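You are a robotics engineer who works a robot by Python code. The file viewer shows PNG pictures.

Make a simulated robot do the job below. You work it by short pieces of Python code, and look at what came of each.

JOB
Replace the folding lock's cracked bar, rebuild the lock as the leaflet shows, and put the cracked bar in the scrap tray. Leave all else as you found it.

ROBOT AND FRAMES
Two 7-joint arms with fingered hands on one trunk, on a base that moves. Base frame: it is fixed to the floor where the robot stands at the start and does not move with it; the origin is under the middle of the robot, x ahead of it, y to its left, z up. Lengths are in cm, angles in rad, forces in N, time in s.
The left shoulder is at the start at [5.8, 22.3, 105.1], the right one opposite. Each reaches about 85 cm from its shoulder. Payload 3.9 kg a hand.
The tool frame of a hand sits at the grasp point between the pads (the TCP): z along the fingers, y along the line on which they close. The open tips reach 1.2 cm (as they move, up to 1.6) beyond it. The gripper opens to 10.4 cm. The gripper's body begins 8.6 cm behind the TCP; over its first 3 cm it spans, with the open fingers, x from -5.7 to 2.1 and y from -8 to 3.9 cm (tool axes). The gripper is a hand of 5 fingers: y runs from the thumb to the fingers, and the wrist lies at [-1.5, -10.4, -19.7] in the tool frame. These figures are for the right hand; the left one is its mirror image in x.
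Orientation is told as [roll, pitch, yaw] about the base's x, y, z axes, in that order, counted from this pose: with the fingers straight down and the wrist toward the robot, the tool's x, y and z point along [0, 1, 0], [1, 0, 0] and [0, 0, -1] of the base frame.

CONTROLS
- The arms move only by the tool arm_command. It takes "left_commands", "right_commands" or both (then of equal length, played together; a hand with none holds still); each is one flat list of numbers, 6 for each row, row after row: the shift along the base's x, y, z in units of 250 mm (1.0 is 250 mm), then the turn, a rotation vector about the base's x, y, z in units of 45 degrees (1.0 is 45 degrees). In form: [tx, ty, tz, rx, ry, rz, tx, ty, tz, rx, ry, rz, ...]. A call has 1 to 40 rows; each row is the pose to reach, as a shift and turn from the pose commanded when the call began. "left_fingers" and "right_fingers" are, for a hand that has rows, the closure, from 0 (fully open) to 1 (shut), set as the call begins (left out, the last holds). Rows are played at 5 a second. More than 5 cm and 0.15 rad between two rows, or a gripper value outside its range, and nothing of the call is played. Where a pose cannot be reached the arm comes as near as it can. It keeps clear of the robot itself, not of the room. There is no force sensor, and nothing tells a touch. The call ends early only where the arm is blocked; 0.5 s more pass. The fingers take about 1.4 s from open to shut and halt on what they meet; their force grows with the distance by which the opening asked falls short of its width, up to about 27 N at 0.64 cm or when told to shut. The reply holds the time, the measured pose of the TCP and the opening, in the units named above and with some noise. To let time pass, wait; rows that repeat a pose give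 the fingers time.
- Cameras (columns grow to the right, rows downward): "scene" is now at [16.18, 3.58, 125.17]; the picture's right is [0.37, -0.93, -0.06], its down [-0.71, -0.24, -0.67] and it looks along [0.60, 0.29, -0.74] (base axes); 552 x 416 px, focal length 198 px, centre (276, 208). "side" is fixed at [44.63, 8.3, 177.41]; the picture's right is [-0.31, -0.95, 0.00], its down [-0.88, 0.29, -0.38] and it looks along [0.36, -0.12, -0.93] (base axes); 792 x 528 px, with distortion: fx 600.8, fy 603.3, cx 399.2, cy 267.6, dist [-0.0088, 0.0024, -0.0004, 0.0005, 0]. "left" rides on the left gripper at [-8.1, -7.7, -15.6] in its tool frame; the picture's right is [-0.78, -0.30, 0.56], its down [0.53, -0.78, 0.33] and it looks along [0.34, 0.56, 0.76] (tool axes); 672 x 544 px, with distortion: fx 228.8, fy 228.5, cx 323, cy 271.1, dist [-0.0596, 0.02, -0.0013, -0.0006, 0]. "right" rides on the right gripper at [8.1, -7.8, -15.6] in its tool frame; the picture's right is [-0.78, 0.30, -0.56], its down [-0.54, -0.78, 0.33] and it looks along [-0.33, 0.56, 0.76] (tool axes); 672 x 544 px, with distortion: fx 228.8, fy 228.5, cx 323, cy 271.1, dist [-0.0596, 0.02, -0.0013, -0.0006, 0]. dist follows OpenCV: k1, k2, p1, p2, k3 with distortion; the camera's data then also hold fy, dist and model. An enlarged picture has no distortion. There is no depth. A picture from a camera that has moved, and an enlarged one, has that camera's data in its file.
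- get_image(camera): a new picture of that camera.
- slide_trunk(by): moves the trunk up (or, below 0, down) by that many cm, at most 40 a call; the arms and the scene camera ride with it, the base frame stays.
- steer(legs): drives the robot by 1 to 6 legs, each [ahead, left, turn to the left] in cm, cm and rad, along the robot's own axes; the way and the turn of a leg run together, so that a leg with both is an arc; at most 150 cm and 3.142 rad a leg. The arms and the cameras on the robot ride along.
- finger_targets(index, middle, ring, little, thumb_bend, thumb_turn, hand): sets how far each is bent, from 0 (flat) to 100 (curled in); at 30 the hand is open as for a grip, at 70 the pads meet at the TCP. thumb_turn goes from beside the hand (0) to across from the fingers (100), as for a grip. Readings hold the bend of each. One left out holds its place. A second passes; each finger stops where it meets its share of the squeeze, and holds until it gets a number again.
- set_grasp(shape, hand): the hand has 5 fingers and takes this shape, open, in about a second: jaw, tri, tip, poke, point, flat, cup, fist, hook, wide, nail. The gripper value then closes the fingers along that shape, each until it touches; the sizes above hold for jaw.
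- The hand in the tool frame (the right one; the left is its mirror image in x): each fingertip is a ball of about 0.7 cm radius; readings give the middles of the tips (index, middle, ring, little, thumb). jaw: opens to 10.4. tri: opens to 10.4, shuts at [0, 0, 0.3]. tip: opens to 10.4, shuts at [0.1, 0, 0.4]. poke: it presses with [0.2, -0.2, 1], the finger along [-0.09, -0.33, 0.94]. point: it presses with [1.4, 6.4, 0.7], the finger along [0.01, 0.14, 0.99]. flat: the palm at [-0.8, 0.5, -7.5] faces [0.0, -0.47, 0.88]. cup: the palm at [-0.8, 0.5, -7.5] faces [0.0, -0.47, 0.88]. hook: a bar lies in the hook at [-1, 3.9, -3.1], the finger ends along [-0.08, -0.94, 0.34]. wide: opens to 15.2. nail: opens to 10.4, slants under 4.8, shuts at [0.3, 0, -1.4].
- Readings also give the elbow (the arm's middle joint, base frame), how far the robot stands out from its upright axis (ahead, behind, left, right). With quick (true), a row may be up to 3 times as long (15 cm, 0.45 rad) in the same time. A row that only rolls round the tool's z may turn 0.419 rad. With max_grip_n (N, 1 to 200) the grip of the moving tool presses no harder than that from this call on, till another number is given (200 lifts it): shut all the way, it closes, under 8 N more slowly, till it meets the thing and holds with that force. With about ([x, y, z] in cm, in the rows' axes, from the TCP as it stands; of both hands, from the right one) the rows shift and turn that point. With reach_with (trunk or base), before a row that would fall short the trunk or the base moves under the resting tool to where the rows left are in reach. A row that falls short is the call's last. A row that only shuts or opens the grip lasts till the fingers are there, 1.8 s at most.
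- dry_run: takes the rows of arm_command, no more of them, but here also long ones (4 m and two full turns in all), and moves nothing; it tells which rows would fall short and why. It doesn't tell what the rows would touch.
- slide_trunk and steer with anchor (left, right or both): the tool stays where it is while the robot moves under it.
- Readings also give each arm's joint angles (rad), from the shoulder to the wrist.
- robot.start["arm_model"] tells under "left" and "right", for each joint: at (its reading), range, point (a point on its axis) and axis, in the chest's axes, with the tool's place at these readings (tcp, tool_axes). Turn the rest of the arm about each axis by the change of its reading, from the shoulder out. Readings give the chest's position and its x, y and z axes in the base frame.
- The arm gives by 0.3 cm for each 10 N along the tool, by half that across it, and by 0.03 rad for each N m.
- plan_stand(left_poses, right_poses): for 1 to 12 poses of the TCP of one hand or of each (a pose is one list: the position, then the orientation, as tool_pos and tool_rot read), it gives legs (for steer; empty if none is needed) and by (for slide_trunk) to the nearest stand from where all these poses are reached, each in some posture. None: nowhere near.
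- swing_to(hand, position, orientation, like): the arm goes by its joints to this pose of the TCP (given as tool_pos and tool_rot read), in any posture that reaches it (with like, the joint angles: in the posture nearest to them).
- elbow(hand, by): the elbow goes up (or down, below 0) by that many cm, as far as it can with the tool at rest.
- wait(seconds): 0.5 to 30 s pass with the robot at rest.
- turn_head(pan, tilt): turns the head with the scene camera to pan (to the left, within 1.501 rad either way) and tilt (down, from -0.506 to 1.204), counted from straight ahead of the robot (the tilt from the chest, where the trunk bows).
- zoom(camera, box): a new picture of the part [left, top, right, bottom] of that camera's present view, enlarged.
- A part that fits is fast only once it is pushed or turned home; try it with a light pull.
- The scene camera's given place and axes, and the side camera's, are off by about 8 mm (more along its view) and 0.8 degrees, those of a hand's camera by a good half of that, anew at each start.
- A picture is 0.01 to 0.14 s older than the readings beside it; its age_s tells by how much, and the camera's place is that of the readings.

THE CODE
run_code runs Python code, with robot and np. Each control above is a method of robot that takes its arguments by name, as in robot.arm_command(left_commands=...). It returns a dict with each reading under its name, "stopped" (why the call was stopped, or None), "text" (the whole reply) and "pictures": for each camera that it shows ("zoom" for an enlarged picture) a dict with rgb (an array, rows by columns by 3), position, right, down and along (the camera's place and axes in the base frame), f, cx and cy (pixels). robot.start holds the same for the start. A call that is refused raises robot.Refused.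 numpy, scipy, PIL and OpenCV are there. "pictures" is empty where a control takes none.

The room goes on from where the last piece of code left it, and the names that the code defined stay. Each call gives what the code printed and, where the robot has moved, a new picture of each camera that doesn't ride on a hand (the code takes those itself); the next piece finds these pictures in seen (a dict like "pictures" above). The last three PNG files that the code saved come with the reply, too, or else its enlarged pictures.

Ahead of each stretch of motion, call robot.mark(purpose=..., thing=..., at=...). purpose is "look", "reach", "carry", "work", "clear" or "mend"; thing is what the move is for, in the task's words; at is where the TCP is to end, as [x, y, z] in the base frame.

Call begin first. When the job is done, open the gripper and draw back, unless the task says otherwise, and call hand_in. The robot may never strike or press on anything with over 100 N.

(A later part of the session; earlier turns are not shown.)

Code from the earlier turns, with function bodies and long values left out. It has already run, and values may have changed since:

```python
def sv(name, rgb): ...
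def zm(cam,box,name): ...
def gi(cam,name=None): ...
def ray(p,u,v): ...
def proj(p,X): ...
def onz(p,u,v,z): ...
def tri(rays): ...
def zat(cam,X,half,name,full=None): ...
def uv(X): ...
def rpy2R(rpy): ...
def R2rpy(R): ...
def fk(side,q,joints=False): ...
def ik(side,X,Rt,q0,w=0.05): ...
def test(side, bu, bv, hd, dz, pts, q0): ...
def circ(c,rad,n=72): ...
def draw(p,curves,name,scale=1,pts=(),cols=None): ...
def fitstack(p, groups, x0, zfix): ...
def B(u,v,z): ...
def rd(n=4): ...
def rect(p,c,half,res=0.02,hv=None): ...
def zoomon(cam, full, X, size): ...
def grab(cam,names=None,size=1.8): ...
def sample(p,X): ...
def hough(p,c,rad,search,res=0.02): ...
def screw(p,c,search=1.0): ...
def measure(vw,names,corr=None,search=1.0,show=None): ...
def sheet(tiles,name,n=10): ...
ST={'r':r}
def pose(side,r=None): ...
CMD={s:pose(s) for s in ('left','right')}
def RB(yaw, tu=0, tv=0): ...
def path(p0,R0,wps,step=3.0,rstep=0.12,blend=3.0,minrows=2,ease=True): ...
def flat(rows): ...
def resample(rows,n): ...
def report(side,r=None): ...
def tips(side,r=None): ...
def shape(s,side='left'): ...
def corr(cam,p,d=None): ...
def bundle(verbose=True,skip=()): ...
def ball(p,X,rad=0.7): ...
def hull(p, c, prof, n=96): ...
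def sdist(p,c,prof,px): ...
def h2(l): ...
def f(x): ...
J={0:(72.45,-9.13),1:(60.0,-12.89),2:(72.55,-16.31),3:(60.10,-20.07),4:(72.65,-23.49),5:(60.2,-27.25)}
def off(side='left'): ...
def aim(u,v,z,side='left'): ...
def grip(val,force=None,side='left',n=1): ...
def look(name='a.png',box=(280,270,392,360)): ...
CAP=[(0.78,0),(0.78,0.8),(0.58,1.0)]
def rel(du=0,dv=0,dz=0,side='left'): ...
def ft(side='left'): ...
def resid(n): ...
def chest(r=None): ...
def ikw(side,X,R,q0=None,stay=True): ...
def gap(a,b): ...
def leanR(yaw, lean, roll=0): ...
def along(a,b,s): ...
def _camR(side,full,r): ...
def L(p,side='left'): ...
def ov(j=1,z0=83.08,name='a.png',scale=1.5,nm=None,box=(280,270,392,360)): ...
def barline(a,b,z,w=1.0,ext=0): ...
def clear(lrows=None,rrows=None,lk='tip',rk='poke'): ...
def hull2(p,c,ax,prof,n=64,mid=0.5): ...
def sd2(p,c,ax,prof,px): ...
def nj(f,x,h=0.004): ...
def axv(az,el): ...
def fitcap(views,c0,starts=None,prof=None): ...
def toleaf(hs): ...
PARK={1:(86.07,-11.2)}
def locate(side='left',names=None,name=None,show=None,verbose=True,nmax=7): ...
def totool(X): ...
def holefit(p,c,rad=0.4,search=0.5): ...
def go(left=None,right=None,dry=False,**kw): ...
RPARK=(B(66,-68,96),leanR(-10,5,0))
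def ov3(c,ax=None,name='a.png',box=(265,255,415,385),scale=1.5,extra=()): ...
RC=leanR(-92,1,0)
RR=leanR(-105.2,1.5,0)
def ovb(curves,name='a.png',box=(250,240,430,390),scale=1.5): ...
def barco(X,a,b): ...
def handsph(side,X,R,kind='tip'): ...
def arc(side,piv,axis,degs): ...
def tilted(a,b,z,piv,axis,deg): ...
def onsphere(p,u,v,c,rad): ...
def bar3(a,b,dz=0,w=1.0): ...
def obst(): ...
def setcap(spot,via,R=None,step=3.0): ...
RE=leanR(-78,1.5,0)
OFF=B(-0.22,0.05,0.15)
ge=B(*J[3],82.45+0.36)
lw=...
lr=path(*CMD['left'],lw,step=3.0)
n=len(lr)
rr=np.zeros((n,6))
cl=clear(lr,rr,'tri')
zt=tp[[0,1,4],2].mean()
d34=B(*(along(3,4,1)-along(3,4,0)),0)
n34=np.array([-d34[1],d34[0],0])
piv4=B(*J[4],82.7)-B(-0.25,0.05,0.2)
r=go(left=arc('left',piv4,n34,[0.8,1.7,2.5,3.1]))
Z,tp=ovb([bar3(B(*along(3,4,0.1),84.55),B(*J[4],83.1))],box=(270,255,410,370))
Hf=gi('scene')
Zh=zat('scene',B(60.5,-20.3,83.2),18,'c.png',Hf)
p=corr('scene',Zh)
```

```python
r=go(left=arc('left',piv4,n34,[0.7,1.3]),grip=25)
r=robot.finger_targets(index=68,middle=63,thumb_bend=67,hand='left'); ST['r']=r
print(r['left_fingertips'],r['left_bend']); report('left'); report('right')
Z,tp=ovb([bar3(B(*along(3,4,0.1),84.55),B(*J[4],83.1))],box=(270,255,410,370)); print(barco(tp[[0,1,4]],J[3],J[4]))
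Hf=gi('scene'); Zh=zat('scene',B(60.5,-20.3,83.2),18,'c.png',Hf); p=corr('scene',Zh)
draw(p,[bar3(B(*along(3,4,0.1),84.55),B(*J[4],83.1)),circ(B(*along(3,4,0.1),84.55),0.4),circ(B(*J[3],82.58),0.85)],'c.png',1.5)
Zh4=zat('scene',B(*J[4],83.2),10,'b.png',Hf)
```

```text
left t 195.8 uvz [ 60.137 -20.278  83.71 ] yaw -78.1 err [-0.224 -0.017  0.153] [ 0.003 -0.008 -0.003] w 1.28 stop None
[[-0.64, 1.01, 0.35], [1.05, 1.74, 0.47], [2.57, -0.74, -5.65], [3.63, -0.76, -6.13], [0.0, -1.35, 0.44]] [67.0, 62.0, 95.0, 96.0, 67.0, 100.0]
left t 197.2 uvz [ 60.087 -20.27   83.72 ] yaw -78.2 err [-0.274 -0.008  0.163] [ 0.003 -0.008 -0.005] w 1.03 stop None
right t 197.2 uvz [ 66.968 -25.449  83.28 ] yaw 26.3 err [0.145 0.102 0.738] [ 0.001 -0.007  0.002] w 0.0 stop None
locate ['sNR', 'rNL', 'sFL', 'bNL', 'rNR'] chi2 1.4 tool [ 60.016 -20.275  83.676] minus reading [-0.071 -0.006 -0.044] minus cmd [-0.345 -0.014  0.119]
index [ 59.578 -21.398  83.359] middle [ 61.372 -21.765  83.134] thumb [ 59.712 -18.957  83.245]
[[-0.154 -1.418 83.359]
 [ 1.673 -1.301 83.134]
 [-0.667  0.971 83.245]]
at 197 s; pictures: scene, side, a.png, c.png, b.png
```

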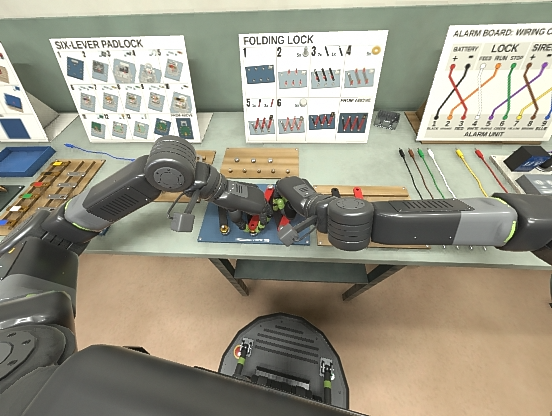

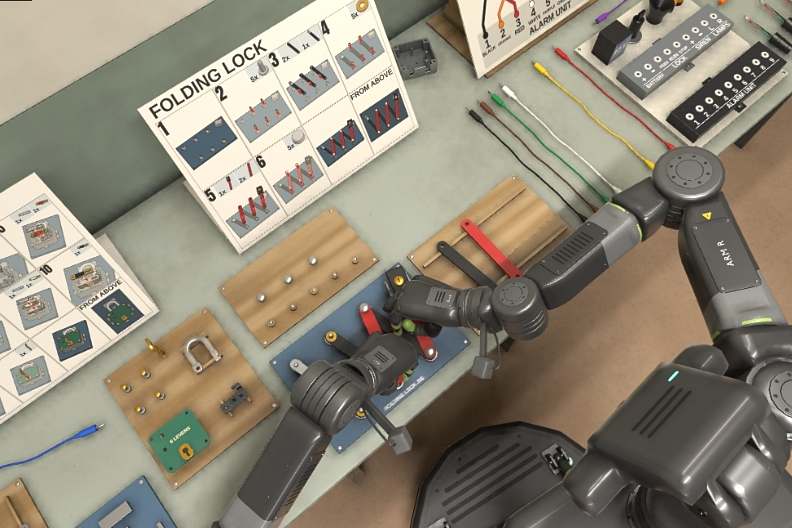

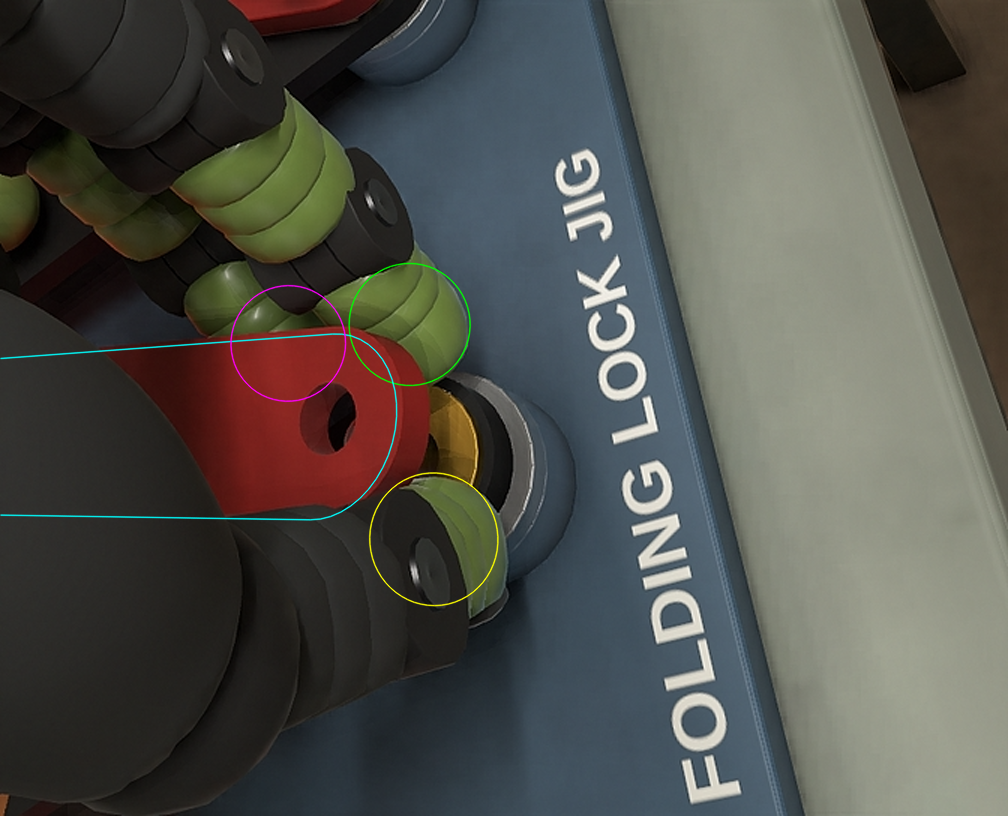

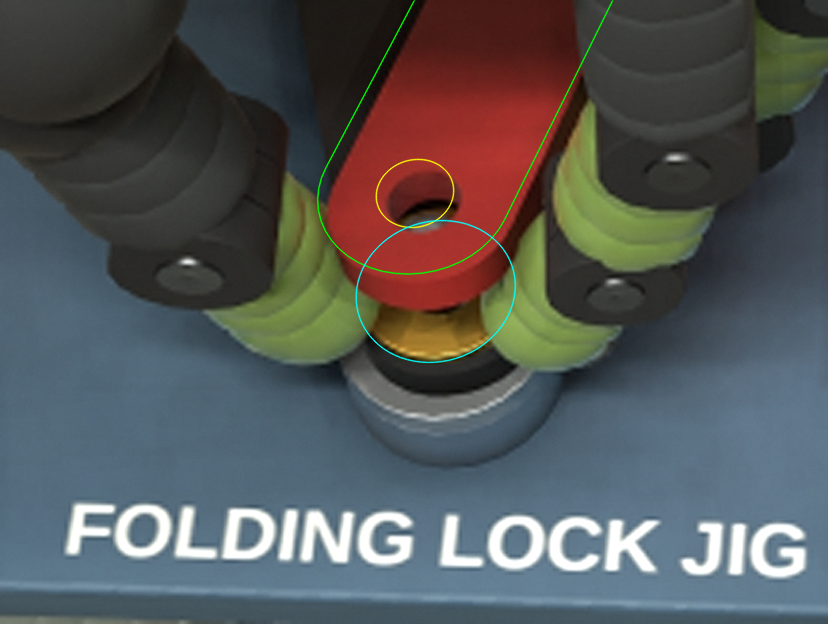

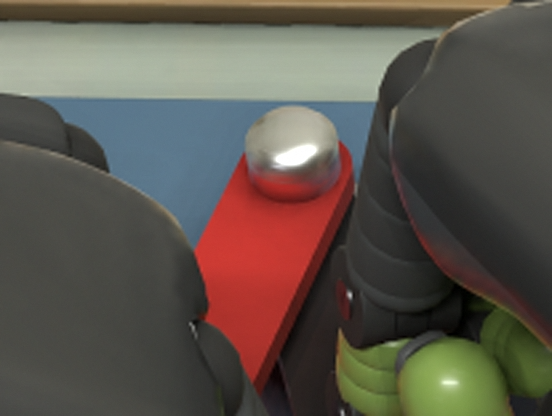

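```python
rows=arc('left',piv4,n34,[-1.0,-1.9,-2.6])
r=go(left=rows,grip=12)
print(r['left_fingertips'],r['left_bend'])
Z,tp=ovb([bar3(B(*along(3,4,0.03),83.85),B(*J[4],83.1))],box=(270,255,410,370))
Hf=gi('scene'); Zh=zat('scene',B(60.5,-20.3,83.2),18,'c.png',Hf)
```

```text
left t 198.3 uvz [ 60.053 -20.331  83.48 ] yaw -78.2 err [-0.275 -0.079  0.512] [ 0.003 -0.01  -0.004] w 0.65 stop None
[[-0.6, 0.89, 0.37], [1.03, 1.64, 0.43], [2.57, -0.74, -5.65], [3.63, -0.76, -6.13], [0.03, -1.29, 0.3]] [69.0, 63.0, 95.0, 96.0, 67.0, 100.0]
locate ['sNR', 'rNL', 'sFL', 'bNL', 'rNR'] chi2 2.3 tool [ 59.981 -20.325  83.442] minus reading [-0.071  0.006 -0.038] minus cmd [-0.347 -0.073  0.474]
index [ 59.571 -21.326  83.098] middle [ 61.318 -21.728  83.016] thumb [ 59.741 -19.062  83.122]
at 198 s; pictures: scene, side, a.png, c.png
```

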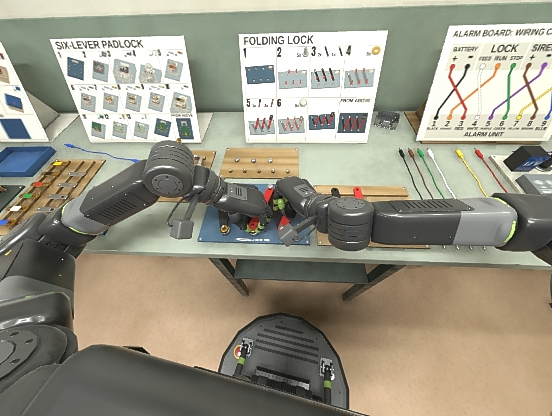

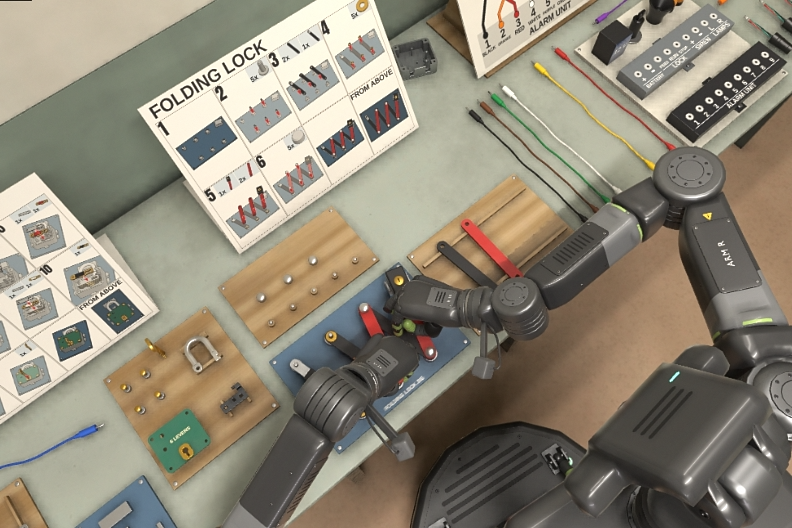

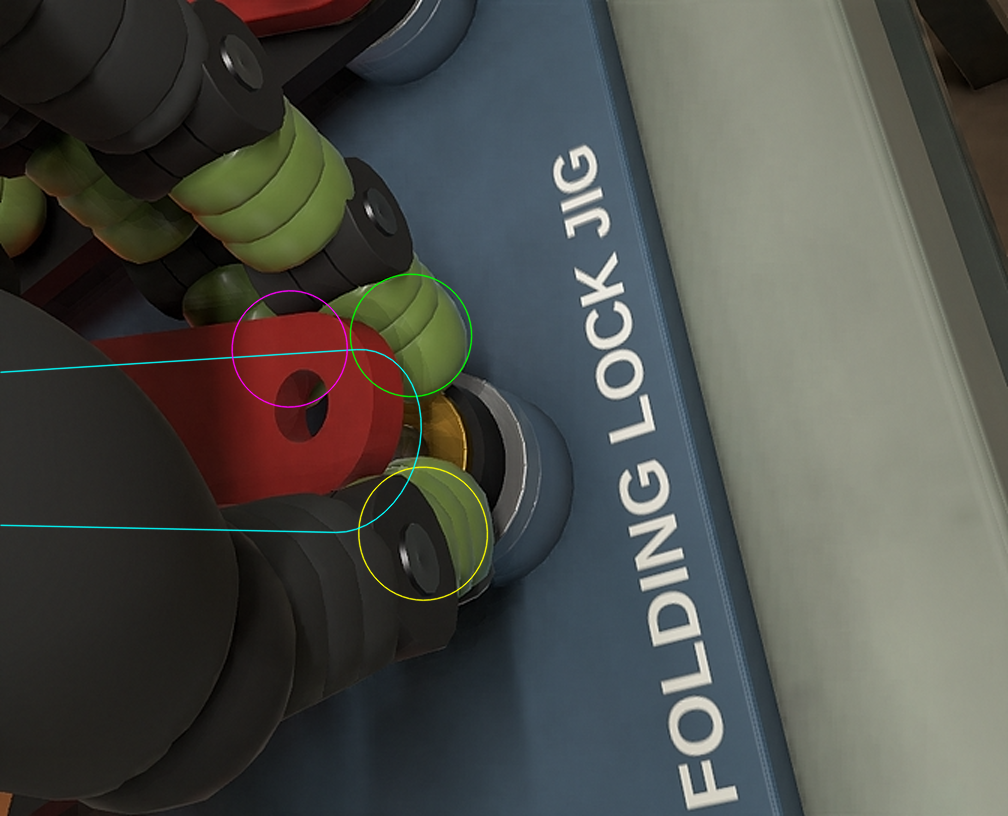

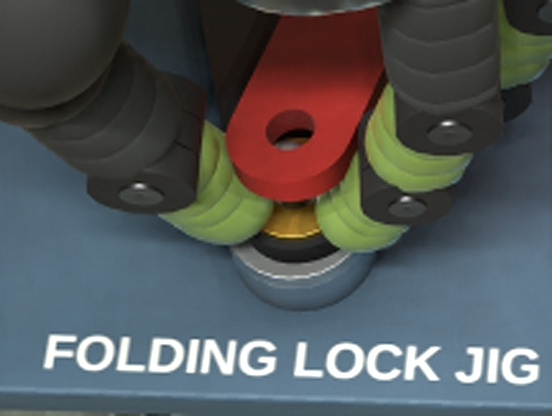

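```python
X,e=tri([ray(L(Z),302/1.5,405/1.5),ray(corr('scene',Zh),290,130)]); print(uv(X),e,barco(X,J[3],J[4]))
X2=onsphere(L(Z),302/1.5,405/1.5,B(*J[4],83.1),13.0); print(barco(X2,J[3],J[4]))
```

```text
[ 60.169 -20.313  84.59 ] [0.0018219502482604024, 0.001821950248261807] [[ 0.13  -0.216 84.59 ]]
[[10.55  -3.43  70.804]]
at 198 s; pictures: none, as the robot has not moved
```

```python
r=go(left=[(CMD['left'][0]+0.2*n34+[0,0,0.28],CMD['left'][1])],minrows=2)
r=robot.finger_targets(index=63,middle=58,thumb_bend=63,hand='left'); ST['r']=r
print(r['left_fingertips'],r['left_bend'])
Z,tp=ovb([bar3(B(*along(3,4,0.03),83.85),B(*J[4],83.1))],box=(270,255,410,370))
Hf=gi('scene'); Zh=zat('scene',B(60.5,-20.3,83.2),18,'c.png',Hf)
```

```text
left t 200.0 uvz [ 60.228 -20.099  83.23 ] yaw -78.2 err [-0.153 -0.039 -0.018] [-0.002 -0.007 -0.005] w 0.93 stop None
[[-0.6, 1.7, 0.34], [1.16, 2.46, 0.41], [2.57, -0.74, -5.65], [3.63, -0.76, -6.13], [0.0, -1.7, 0.26]] [63.0, 57.0, 95.0, 96.0, 62.0, 100.0]
locate ['sNR', 'rNL', 'sFL', 'bNL', 'rNR'] chi2 2.0 tool [ 60.169 -20.1    83.3  ] minus reading [-0.034  0.033  0.11 ] minus cmd [-0.211 -0.04   0.052]
index [ 59.925 -21.893  82.999] middle [ 61.802 -22.277  82.902] thumb [ 59.816 -18.441  83.015]
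at 201 s; pictures: scene, side, a.png, c.png
```

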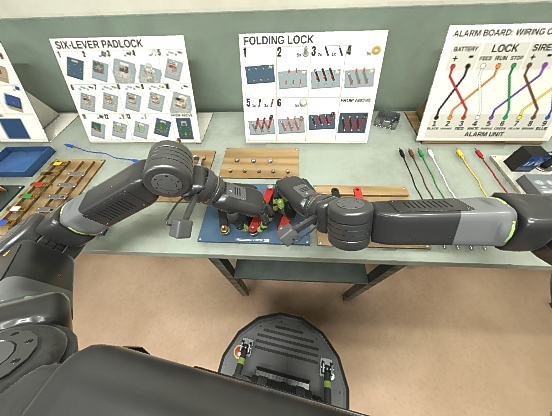

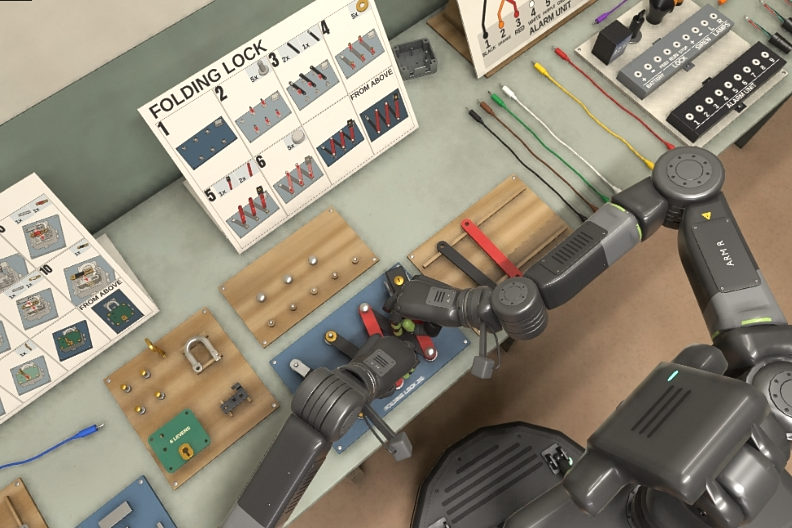

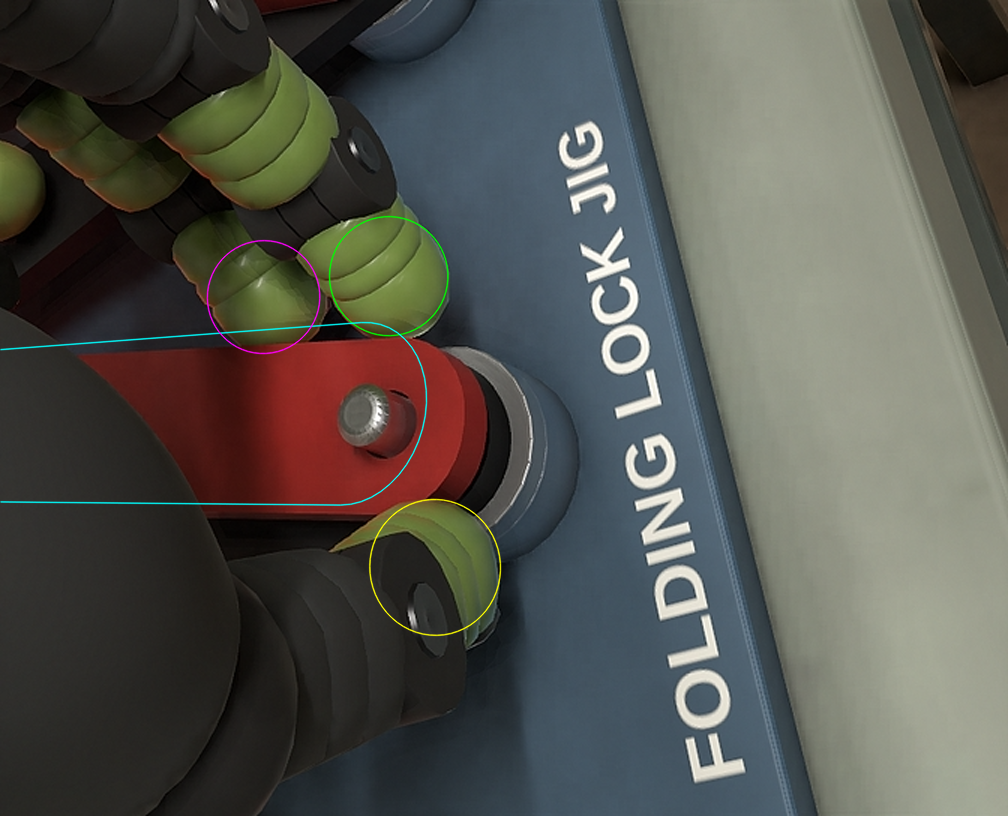

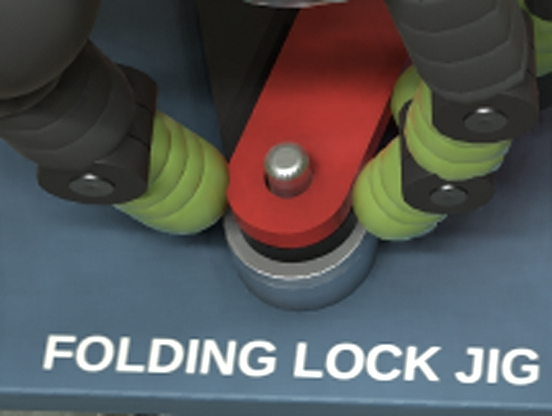

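```python
Zh4=zat('scene',B(*J[4],83.4),7,'b.png',Hf); p=corr('scene',Zh4)
draw(p,[hull(p,B(*J[4],83.08),CAP)],'b.png',1.4)
Sfull=gi('side'); Zs=zat('side',B(*J[4],83.4),16,'c.png',Sfull)
Lf=gi('left'); sv('a.png',Lf['rgb']); print(proj(L(Lf),B(*J[4],83.4)))
```

```text
[[223.047 316.07 ]]
at 201 s; pictures: b.png, c.png, a.png
```

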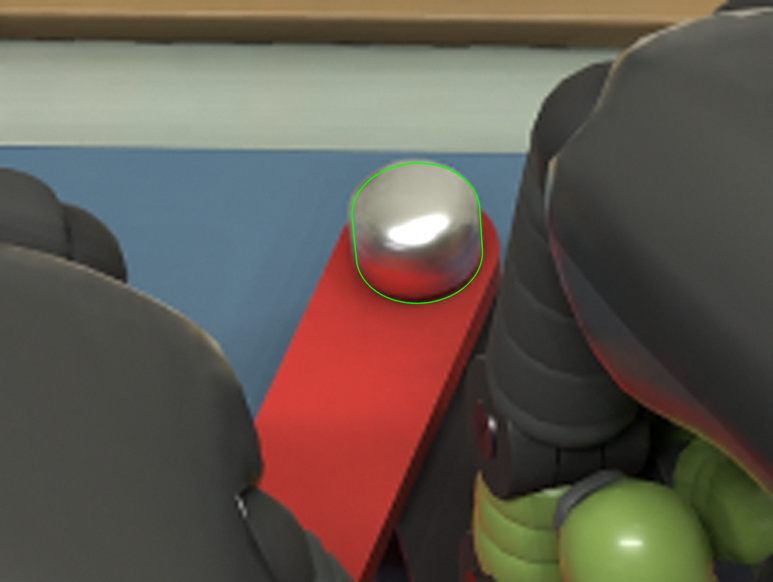

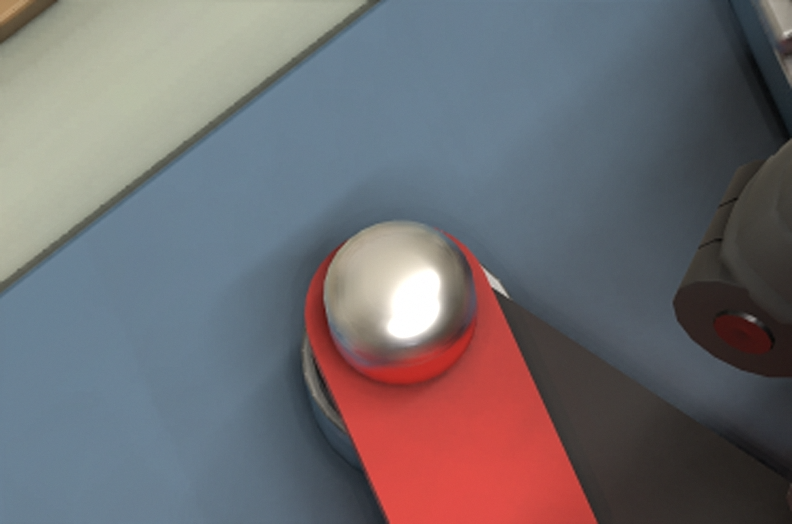

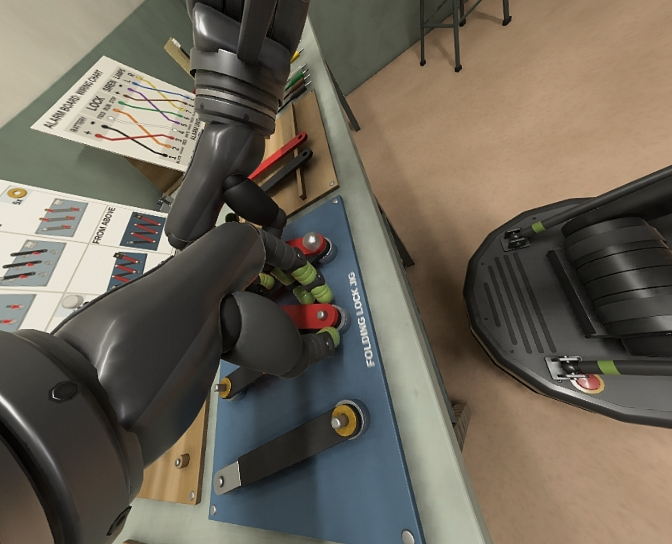

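```python
print(RPARK)
RC4=leanR(-88,1.5,0); OFF=B(-0.24,0.03,0.12)
g4=B(*J[4],84.03)-RC4@np.array([0,0.06,0])
rw=[(rel(0,0,5.5,'right'),CMD['right'][1]),(B(65.5,-36,91.5),leanR(24,18,11)),(B(66,-55,95.5),leanR(2,9,3)),(B(66,-68,96),leanR(-10,5,0))]
lw=[(rel(0,0,3.0),CMD['left'][1]),(B(66,-20.5,87.0),leanR(-83,1.5,0)),(g4-OFF+[0,0,2.6],RC4),(g4-OFF+[0,0,1.5],RC4)]
lr=path(*CMD['left'],lw,step=2.0); rr=path(*CMD['right'],rw,step=3.5)
n=max(len(lr)+3,len(rr)); lr2=np.vstack([np.zeros((3,6)),lr]); lr2=np.vstack([lr2,np.repeat(lr[-1:],n-len(lr2),0)]); rr2=np.vstack([rr,np.repeat(rr[-1:],n-len(rr),0)])
cl=clear(lr2,rr2,'tri'); print(len(lr),len(rr),cl)
if min(cl)>1.2:
    robot.mark(purpose='reach',thing='cap of joint 4',at=[float(x) for x in g4])
    r=go(left=lr2,right=rr2,lf=0.69,grip=3)
    print(r['left_fingertips'],r['left_bend'])
    Z=ov3(B(*J[4],83.68),None,box=(245,215,435,385))
    Hf=gi('scene'); Zh=zat('scene',B(72.6,-25,84.5),22,'c.png',Hf)
```

```text
(array([ 85.985, -39.831,  96.   ]), array([[-0.191,  0.978,  0.086],
       [ 0.982,  0.19 ,  0.017],
       [ 0.   ,  0.087, -0.996]]))
11 16 [1.6, 1.7, 3.5, 6.6, 9.4, 11.8, 14.7, 17.8, 20.8, 23.7, 26.6, 29.2, 31.4, 33.6, 35.0, 35.7]
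left t 205.8 uvz [ 72.819 -23.432  85.63 ] yaw -88.1 err [-0.069  0.028  0.222] [ 0.005 -0.007 -0.001] w 3.42 stop None
right t 205.8 uvz [ 66.372 -67.713  96.19 ] yaw -9.9 err [0.372 0.287 0.19 ] [-0.001 -0.003  0.002] w 0.0 stop None
[[-0.9, 2.3, 0.38], [0.82, 2.36, 0.33], [2.57, -0.74, -5.65], [3.63, -0.76, -6.13], [-0.03, -2.46, 0.22]] [58.0, 58.0, 95.0, 96.0, 57.0, 100.0]
locate ['sNR', 'rNL'] chi2 0.3 tool [ 72.73  -23.427  85.383] minus reading [-0.09   0.005 -0.247] minus cmd [-0.158  0.033 -0.026]
index [ 71.914 -25.767  85.059] middle [ 73.634 -25.764  85.117] thumb [ 72.613 -20.976  85.099]
at 206 s; pictures: scene, side, a.png, c.png
```

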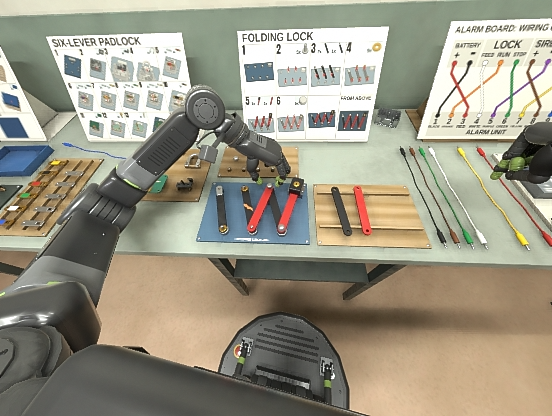

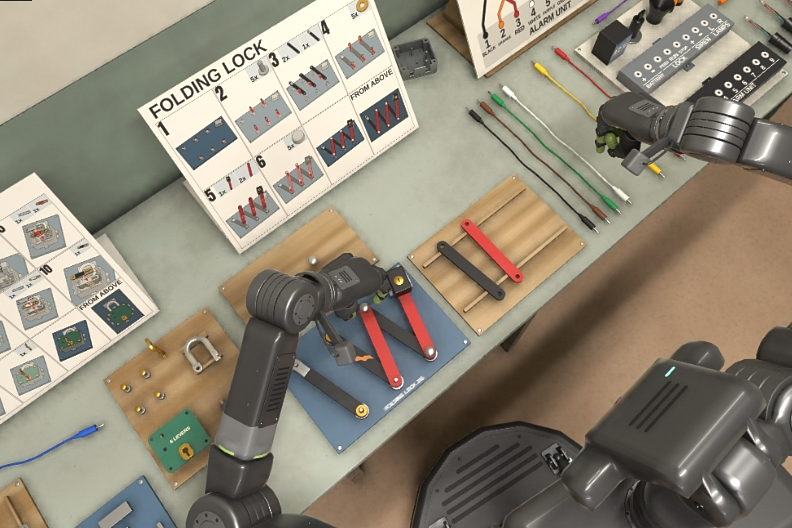

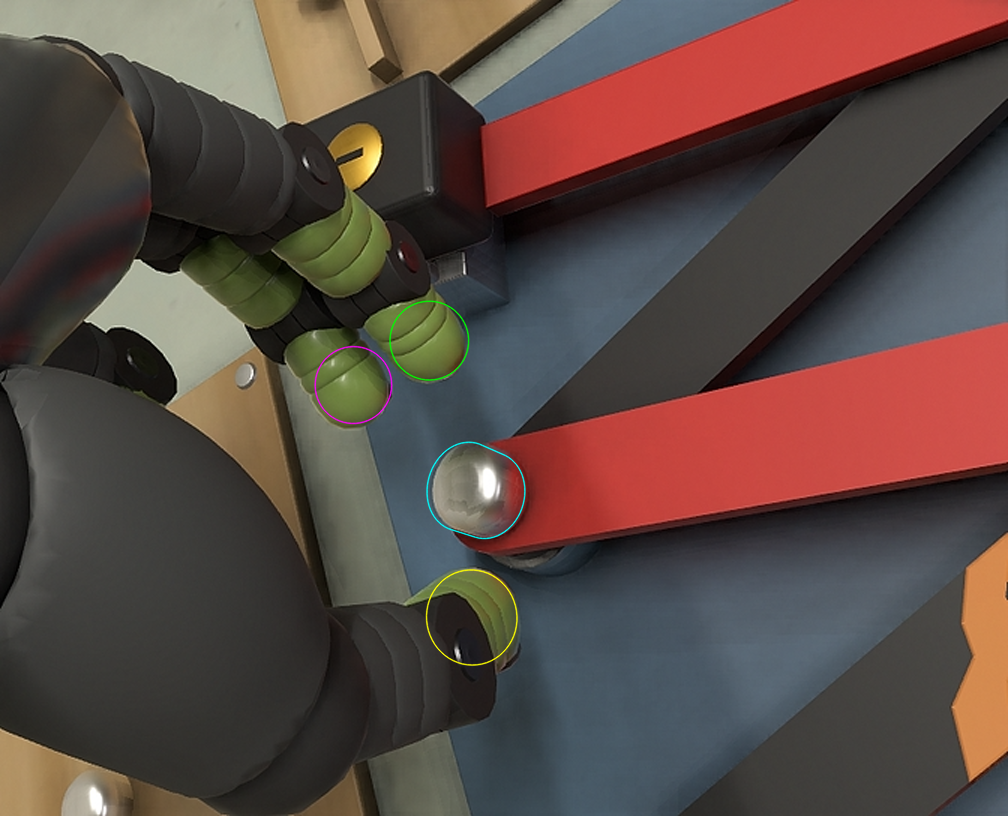

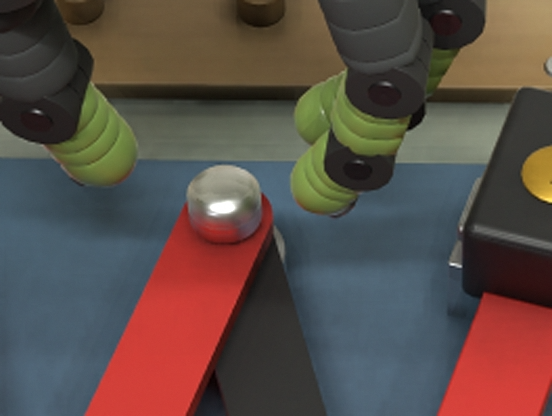

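```python
r=go(left=[(rel(-0.07,0,-1.47),RC4)],minrows=3)
r=go(left=np.zeros((3,6)),lf=0.93,grip=3)
print(r['left_fingertips'],r['left_bend'])
Z=ov3(B(*J[4],83.68),None,'b.png',box=(280,260,410,370))
robot.mark(purpose='carry',thing='cap of joint 4',at=[float(x) for x in B(86,-27.3,81.7)])
r=go(left=[(rel(0,0,1.5),RC4)],minrows=4)
print(r['left_fingertips'],r['left_bend'])
Z=ov3(B(*J[4],85.25),None,box=(280,260,410,370))
```

```text
left t 206.8 uvz [ 72.614 -23.354  84.14 ] yaw -88.0 err [-0.204  0.106  0.202] [ 0.003 -0.006 -0.   ] w 3.42 stop None
left t 208.5 uvz [ 72.629 -23.37   84.17 ] yaw -88.0 err [-0.189  0.09   0.232] [ 0.003 -0.006  0.001] w 1.3 stop None
[[-0.83, 1.08, 0.48], [0.8, 1.27, 0.3], [2.46, -0.8, -6.05], [3.66, -0.71, -6.61], [0.04, -1.3, 0.18]] [67.0, 66.0, 98.0, 99.0, 64.0, 100.0]
dropped sFR
locate ['sNR', 'rNL'] chi2 1.0 tool [ 72.545 -23.39   84.034] minus reading [-0.084 -0.02  -0.136] minus cmd [-0.273  0.07   0.096]
index [ 71.756 -24.511  83.577] middle [ 73.391 -24.639  83.772] thumb [ 72.54  -22.095  83.821]
left t 209.9 uvz [ 72.635 -23.662  85.48 ] yaw -88.2 err [-0.183 -0.202  0.042] [ 0.004 -0.007 -0.002] w 1.29 stop None
[[-0.83, 1.08, 0.48], [0.8, 1.27, 0.3], [2.5, -0.57, -6.1], [3.52, -0.65, -6.65], [0.04, -1.3, 0.18]] [67.0, 67.0, 99.0, 99.0, 65.0, 100.0]
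locate ['sNR', 'rNL'] chi2 0.3 tool [ 72.627 -23.489  85.536] minus reading [-0.008  0.172  0.056] minus cmd [-0.191 -0.029  0.097]
index [ 71.837 -24.607  85.077] middle [ 73.47  -24.739  85.273] thumb [ 72.626 -22.193  85.323]
at 210 s; pictures: scene, side, b.png, a.png
```

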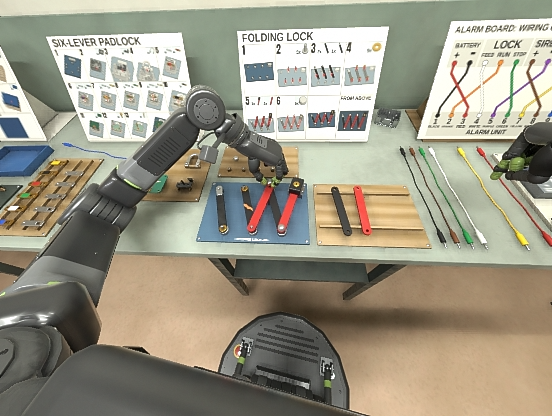

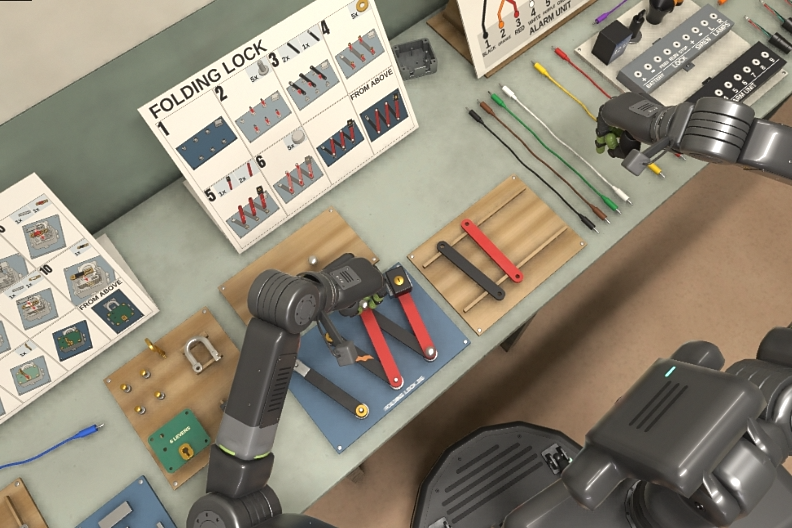

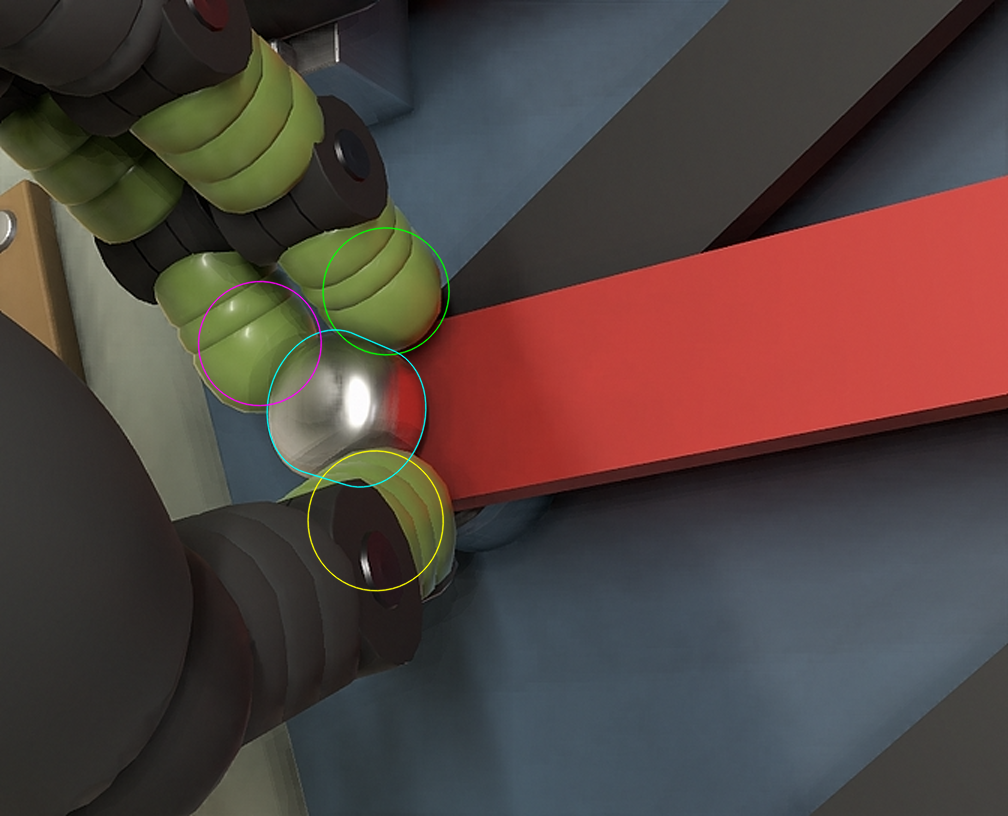

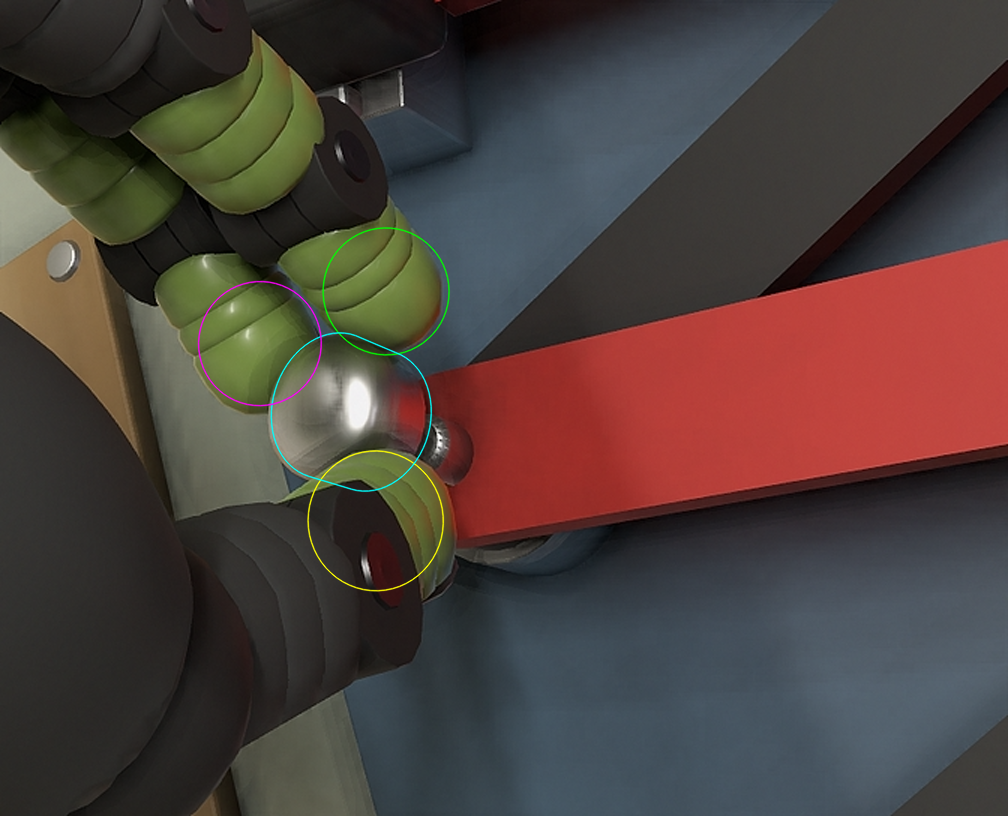

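```python
rows=setcap((86,-27.3),[(B(77,-24,86.2),leanR(-90,1,0))])
r=go(left=rows)
robot.mark(purpose='clear',thing='cap of joint 4',at=[float(x) for x in rel(0,0,2.5)])
r=go(left=np.zeros((2,6)),lf=0.755)
print(r['left_fingertips'],r['left_bend'])
Z=ov3(B(86.05,-27.4,81.08),None,box=(280,265,400,365))
Hf=gi('scene'); Zh=zat('scene',B(85,-20,81),40,'b.png',Hf)
```

```text
left t 212.2 uvz [ 86.136 -27.248  81.77 ] yaw -92.1 err [-0.164 -0.098  0.15 ] [ 0.006 -0.003 -0.002] w 1.3 stop None
left t 213.6 uvz [ 86.118 -27.295  81.82 ] yaw -92.1 err [-0.182 -0.145  0.2  ] [ 0.006 -0.004 -0.002] w 2.86 stop None
[[-0.91, 2.02, 0.37], [0.83, 1.89, 0.38], [2.52, -0.65, -5.56], [3.73, -0.77, -6.3], [0.04, -2.3, 0.34]] [60.0, 61.0, 95.0, 97.0, 58.0, 100.0]
locate ['bNR', 'sFR', 'rFL'] chi2 2.5 tool [ 85.97  -27.228  81.755] minus reading [-0.148  0.067 -0.065] minus cmd [-0.33  -0.078  0.135]
index [ 84.987 -29.217  81.406] middle [ 86.731 -29.152  81.402] thumb [ 86.097 -24.935  81.386]
at 214 s; pictures: scene, side, a.png, b.png
```

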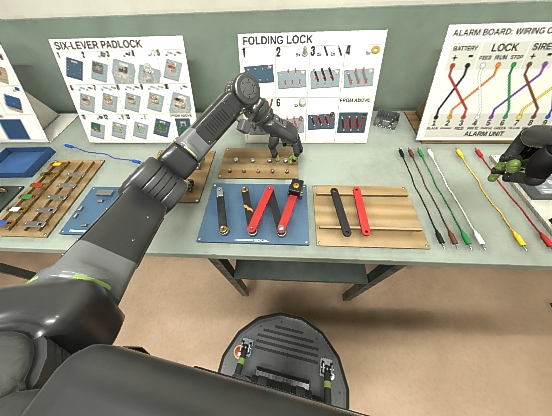

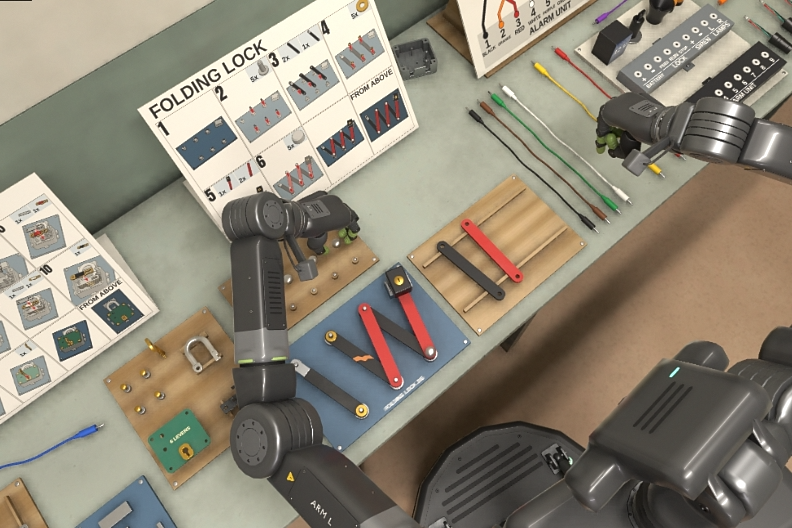

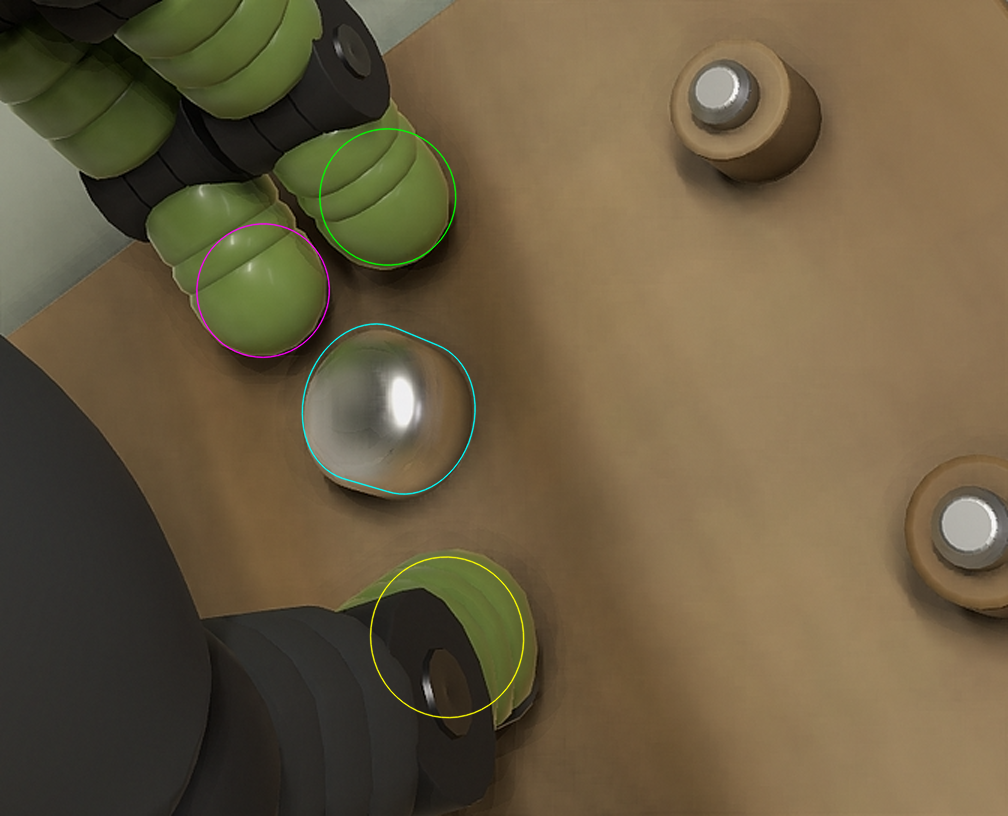

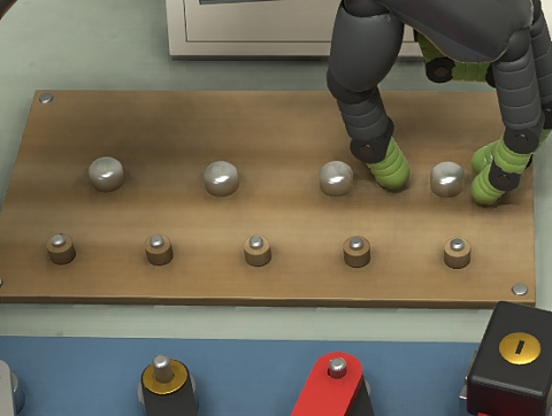

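```python
PARK[4]=(86.05,-27.37)
OFF=B(-0.2,0.08,0.14)
g2=B(*along(3,4,6.15),83.17)
robot.mark(purpose='reach',thing='second red bar',at=[float(x) for x in g2])
r=go(left=[(rel(0,0,2.2),RC),(B(81,-24.5,86.5),leanR(-95,1,0)),(g2+B(2.0,-0.3,3.0),RR),(g2-OFF+[0,0,1.25],RR)],step=3.0)
print(r['left_fingertips'],r['left_bend'])
Z,tp=ovb([barline(J[3],J[4],83.08)]); bc=barco(tp[[0,1,4]],J[3],J[4]); print(bc)
```

```text
left t 216.0 uvz [ 66.168 -21.951  84.59 ] yaw -105.2 err [-0.065 -0.184  0.31 ] [-0.004 -0.004 -0.   ] w 2.71 stop None
[[-0.91, 2.02, 0.37], [0.83, 1.89, 0.38], [2.5, -0.73, -5.57], [3.71, -0.84, -6.22], [-0.06, -2.13, 0.3]] [60.0, 61.0, 95.0, 96.0, 59.0, 100.0]
locate ['sNR', 'rNL'] chi2 0.4 tool [ 66.013 -21.804  84.462] minus reading [-0.155  0.146 -0.128] minus cmd [-0.22  -0.037  0.182]
index [ 64.598 -23.519  84.143] middle [ 66.31  -23.856  84.135] thumb [ 66.52  -19.743  84.105]
[[ 5.247 -2.145 84.143]
 [ 6.987 -2.02  84.135]
 [ 6.108  2.003 84.105]]
at 216 s; pictures: scene, side, a.png
```

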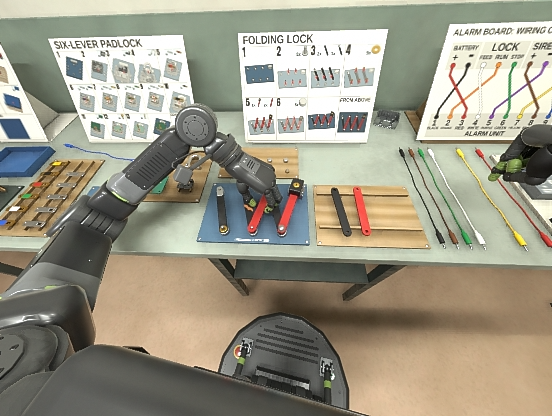

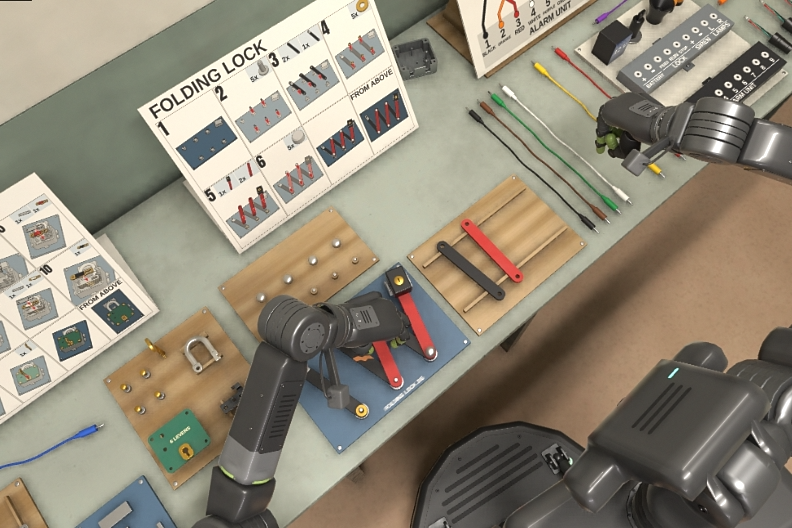

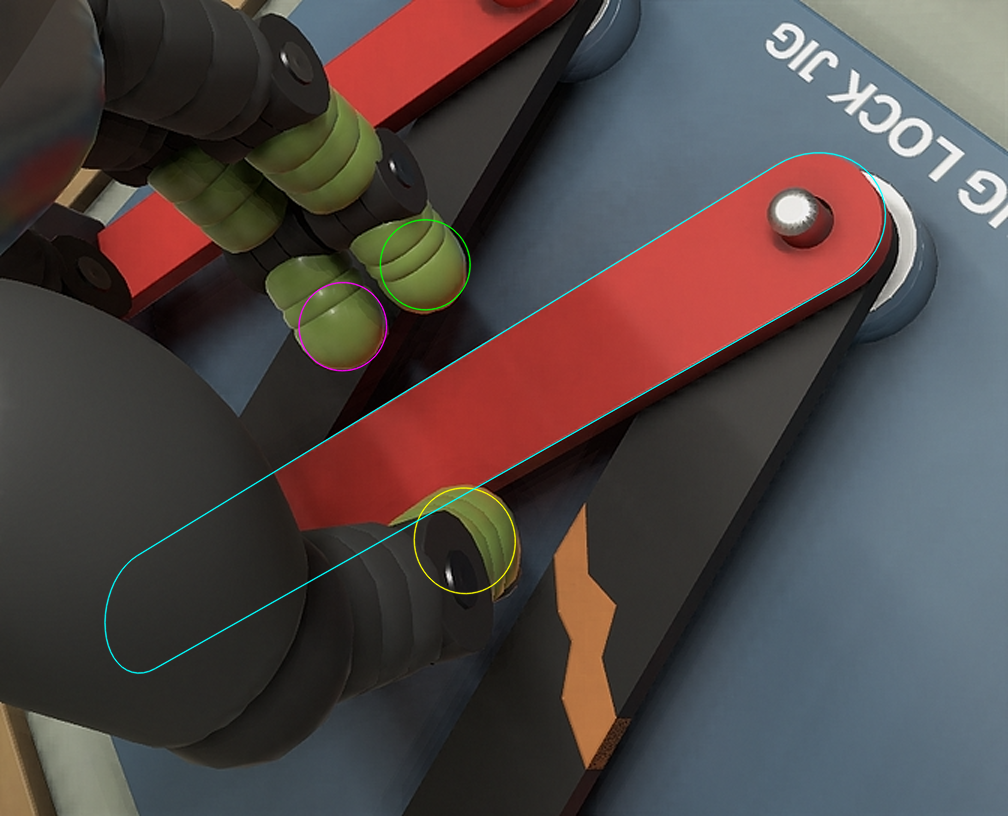

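```python
r=go(left=[(CMD['left'][0]+0.06*n34+[0,0,-1.30],RR)],minrows=3)
r=go(left=np.zeros((3,6)),lf=0.87,grip=5)
print(r['left_fingertips'],r['left_bend'])
Z,tp=ovb([barline(J[3],J[4],83.08)],'b.png'); bc=barco(tp[[0,1,4]],J[3],J[4]); print(bc)
if abs(bc[:,2].mean()-82.83)<0.15:
    robot.mark(purpose='carry',thing='second red bar',at=[float(x) for x in B(67.3,-52.6,82.2)])
    r=go(left=[(rel(0,0,2.2),RR)],minrows=5)
    print(r['left_fingertips'],r['left_bend'])
    Z,tp=ovb([barline(J[3],J[4],85.28)])
    Hf=gi('scene'); Zh=zat('scene',g2,48,'c.png',Hf)
```

```text
left t 217.1 uvz [ 66.03  -21.587  83.73 ] yaw -105.3 err [-0.22   0.122  0.75 ] [ 0.004 -0.009 -0.001] w 2.76 stop None
left t 218.6 uvz [ 66.166 -21.789  83.23 ] yaw -105.3 err [-0.083 -0.08   0.25 ] [ 0.002 -0.006 -0.002] w 1.69 stop None
[[-0.92, 1.5, 0.37], [0.86, 1.37, 0.44], [2.41, -0.66, -6.2], [3.72, -0.69, -6.76], [-0.1, -1.64, 0.29]] [64.0, 65.0, 100.0, 100.0, 63.0, 100.0]
locate ['sNR', 'rNL'] chi2 1.1 tool [ 66.011 -21.686  83.183] minus reading [-0.155  0.103 -0.047] minus cmd [-0.238  0.023  0.203]
index [ 64.727 -22.899  82.848] middle [ 66.478 -23.245  82.784] thumb [ 66.347 -20.086  82.85 ]
[[ 5.208 -1.513 82.848]
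 [ 6.988 -1.387 82.784]
 [ 6.031  1.627 82.85 ]]
left t 219.9 uvz [ 66.084 -21.865  85.19 ] yaw -105.3 err [-0.166 -0.155  0.01 ] [ 0.002 -0.006 -0.002] w 1.6 stop None
[[-0.8, 1.51, 0.39], [0.93, 1.39, 0.4], [2.4, -0.6, -6.4], [3.7, -0.64, -6.9], [-0.1, -1.64, 0.29]] [64.0, 65.0, 100.0, 100.0, 63.0, 100.0]
locate ['sNR', 'rNL'] chi2 0.4 tool [ 66.037 -21.782  85.146] minus reading [-0.047  0.082 -0.044] minus cmd [-0.213 -0.073 -0.034]
index [ 64.866 -23.038  84.792] middle [ 66.567 -23.378  84.786] thumb [ 66.371 -20.182  84.813]
at 220 s; pictures: scene, side, b.png, a.png, c.png
```

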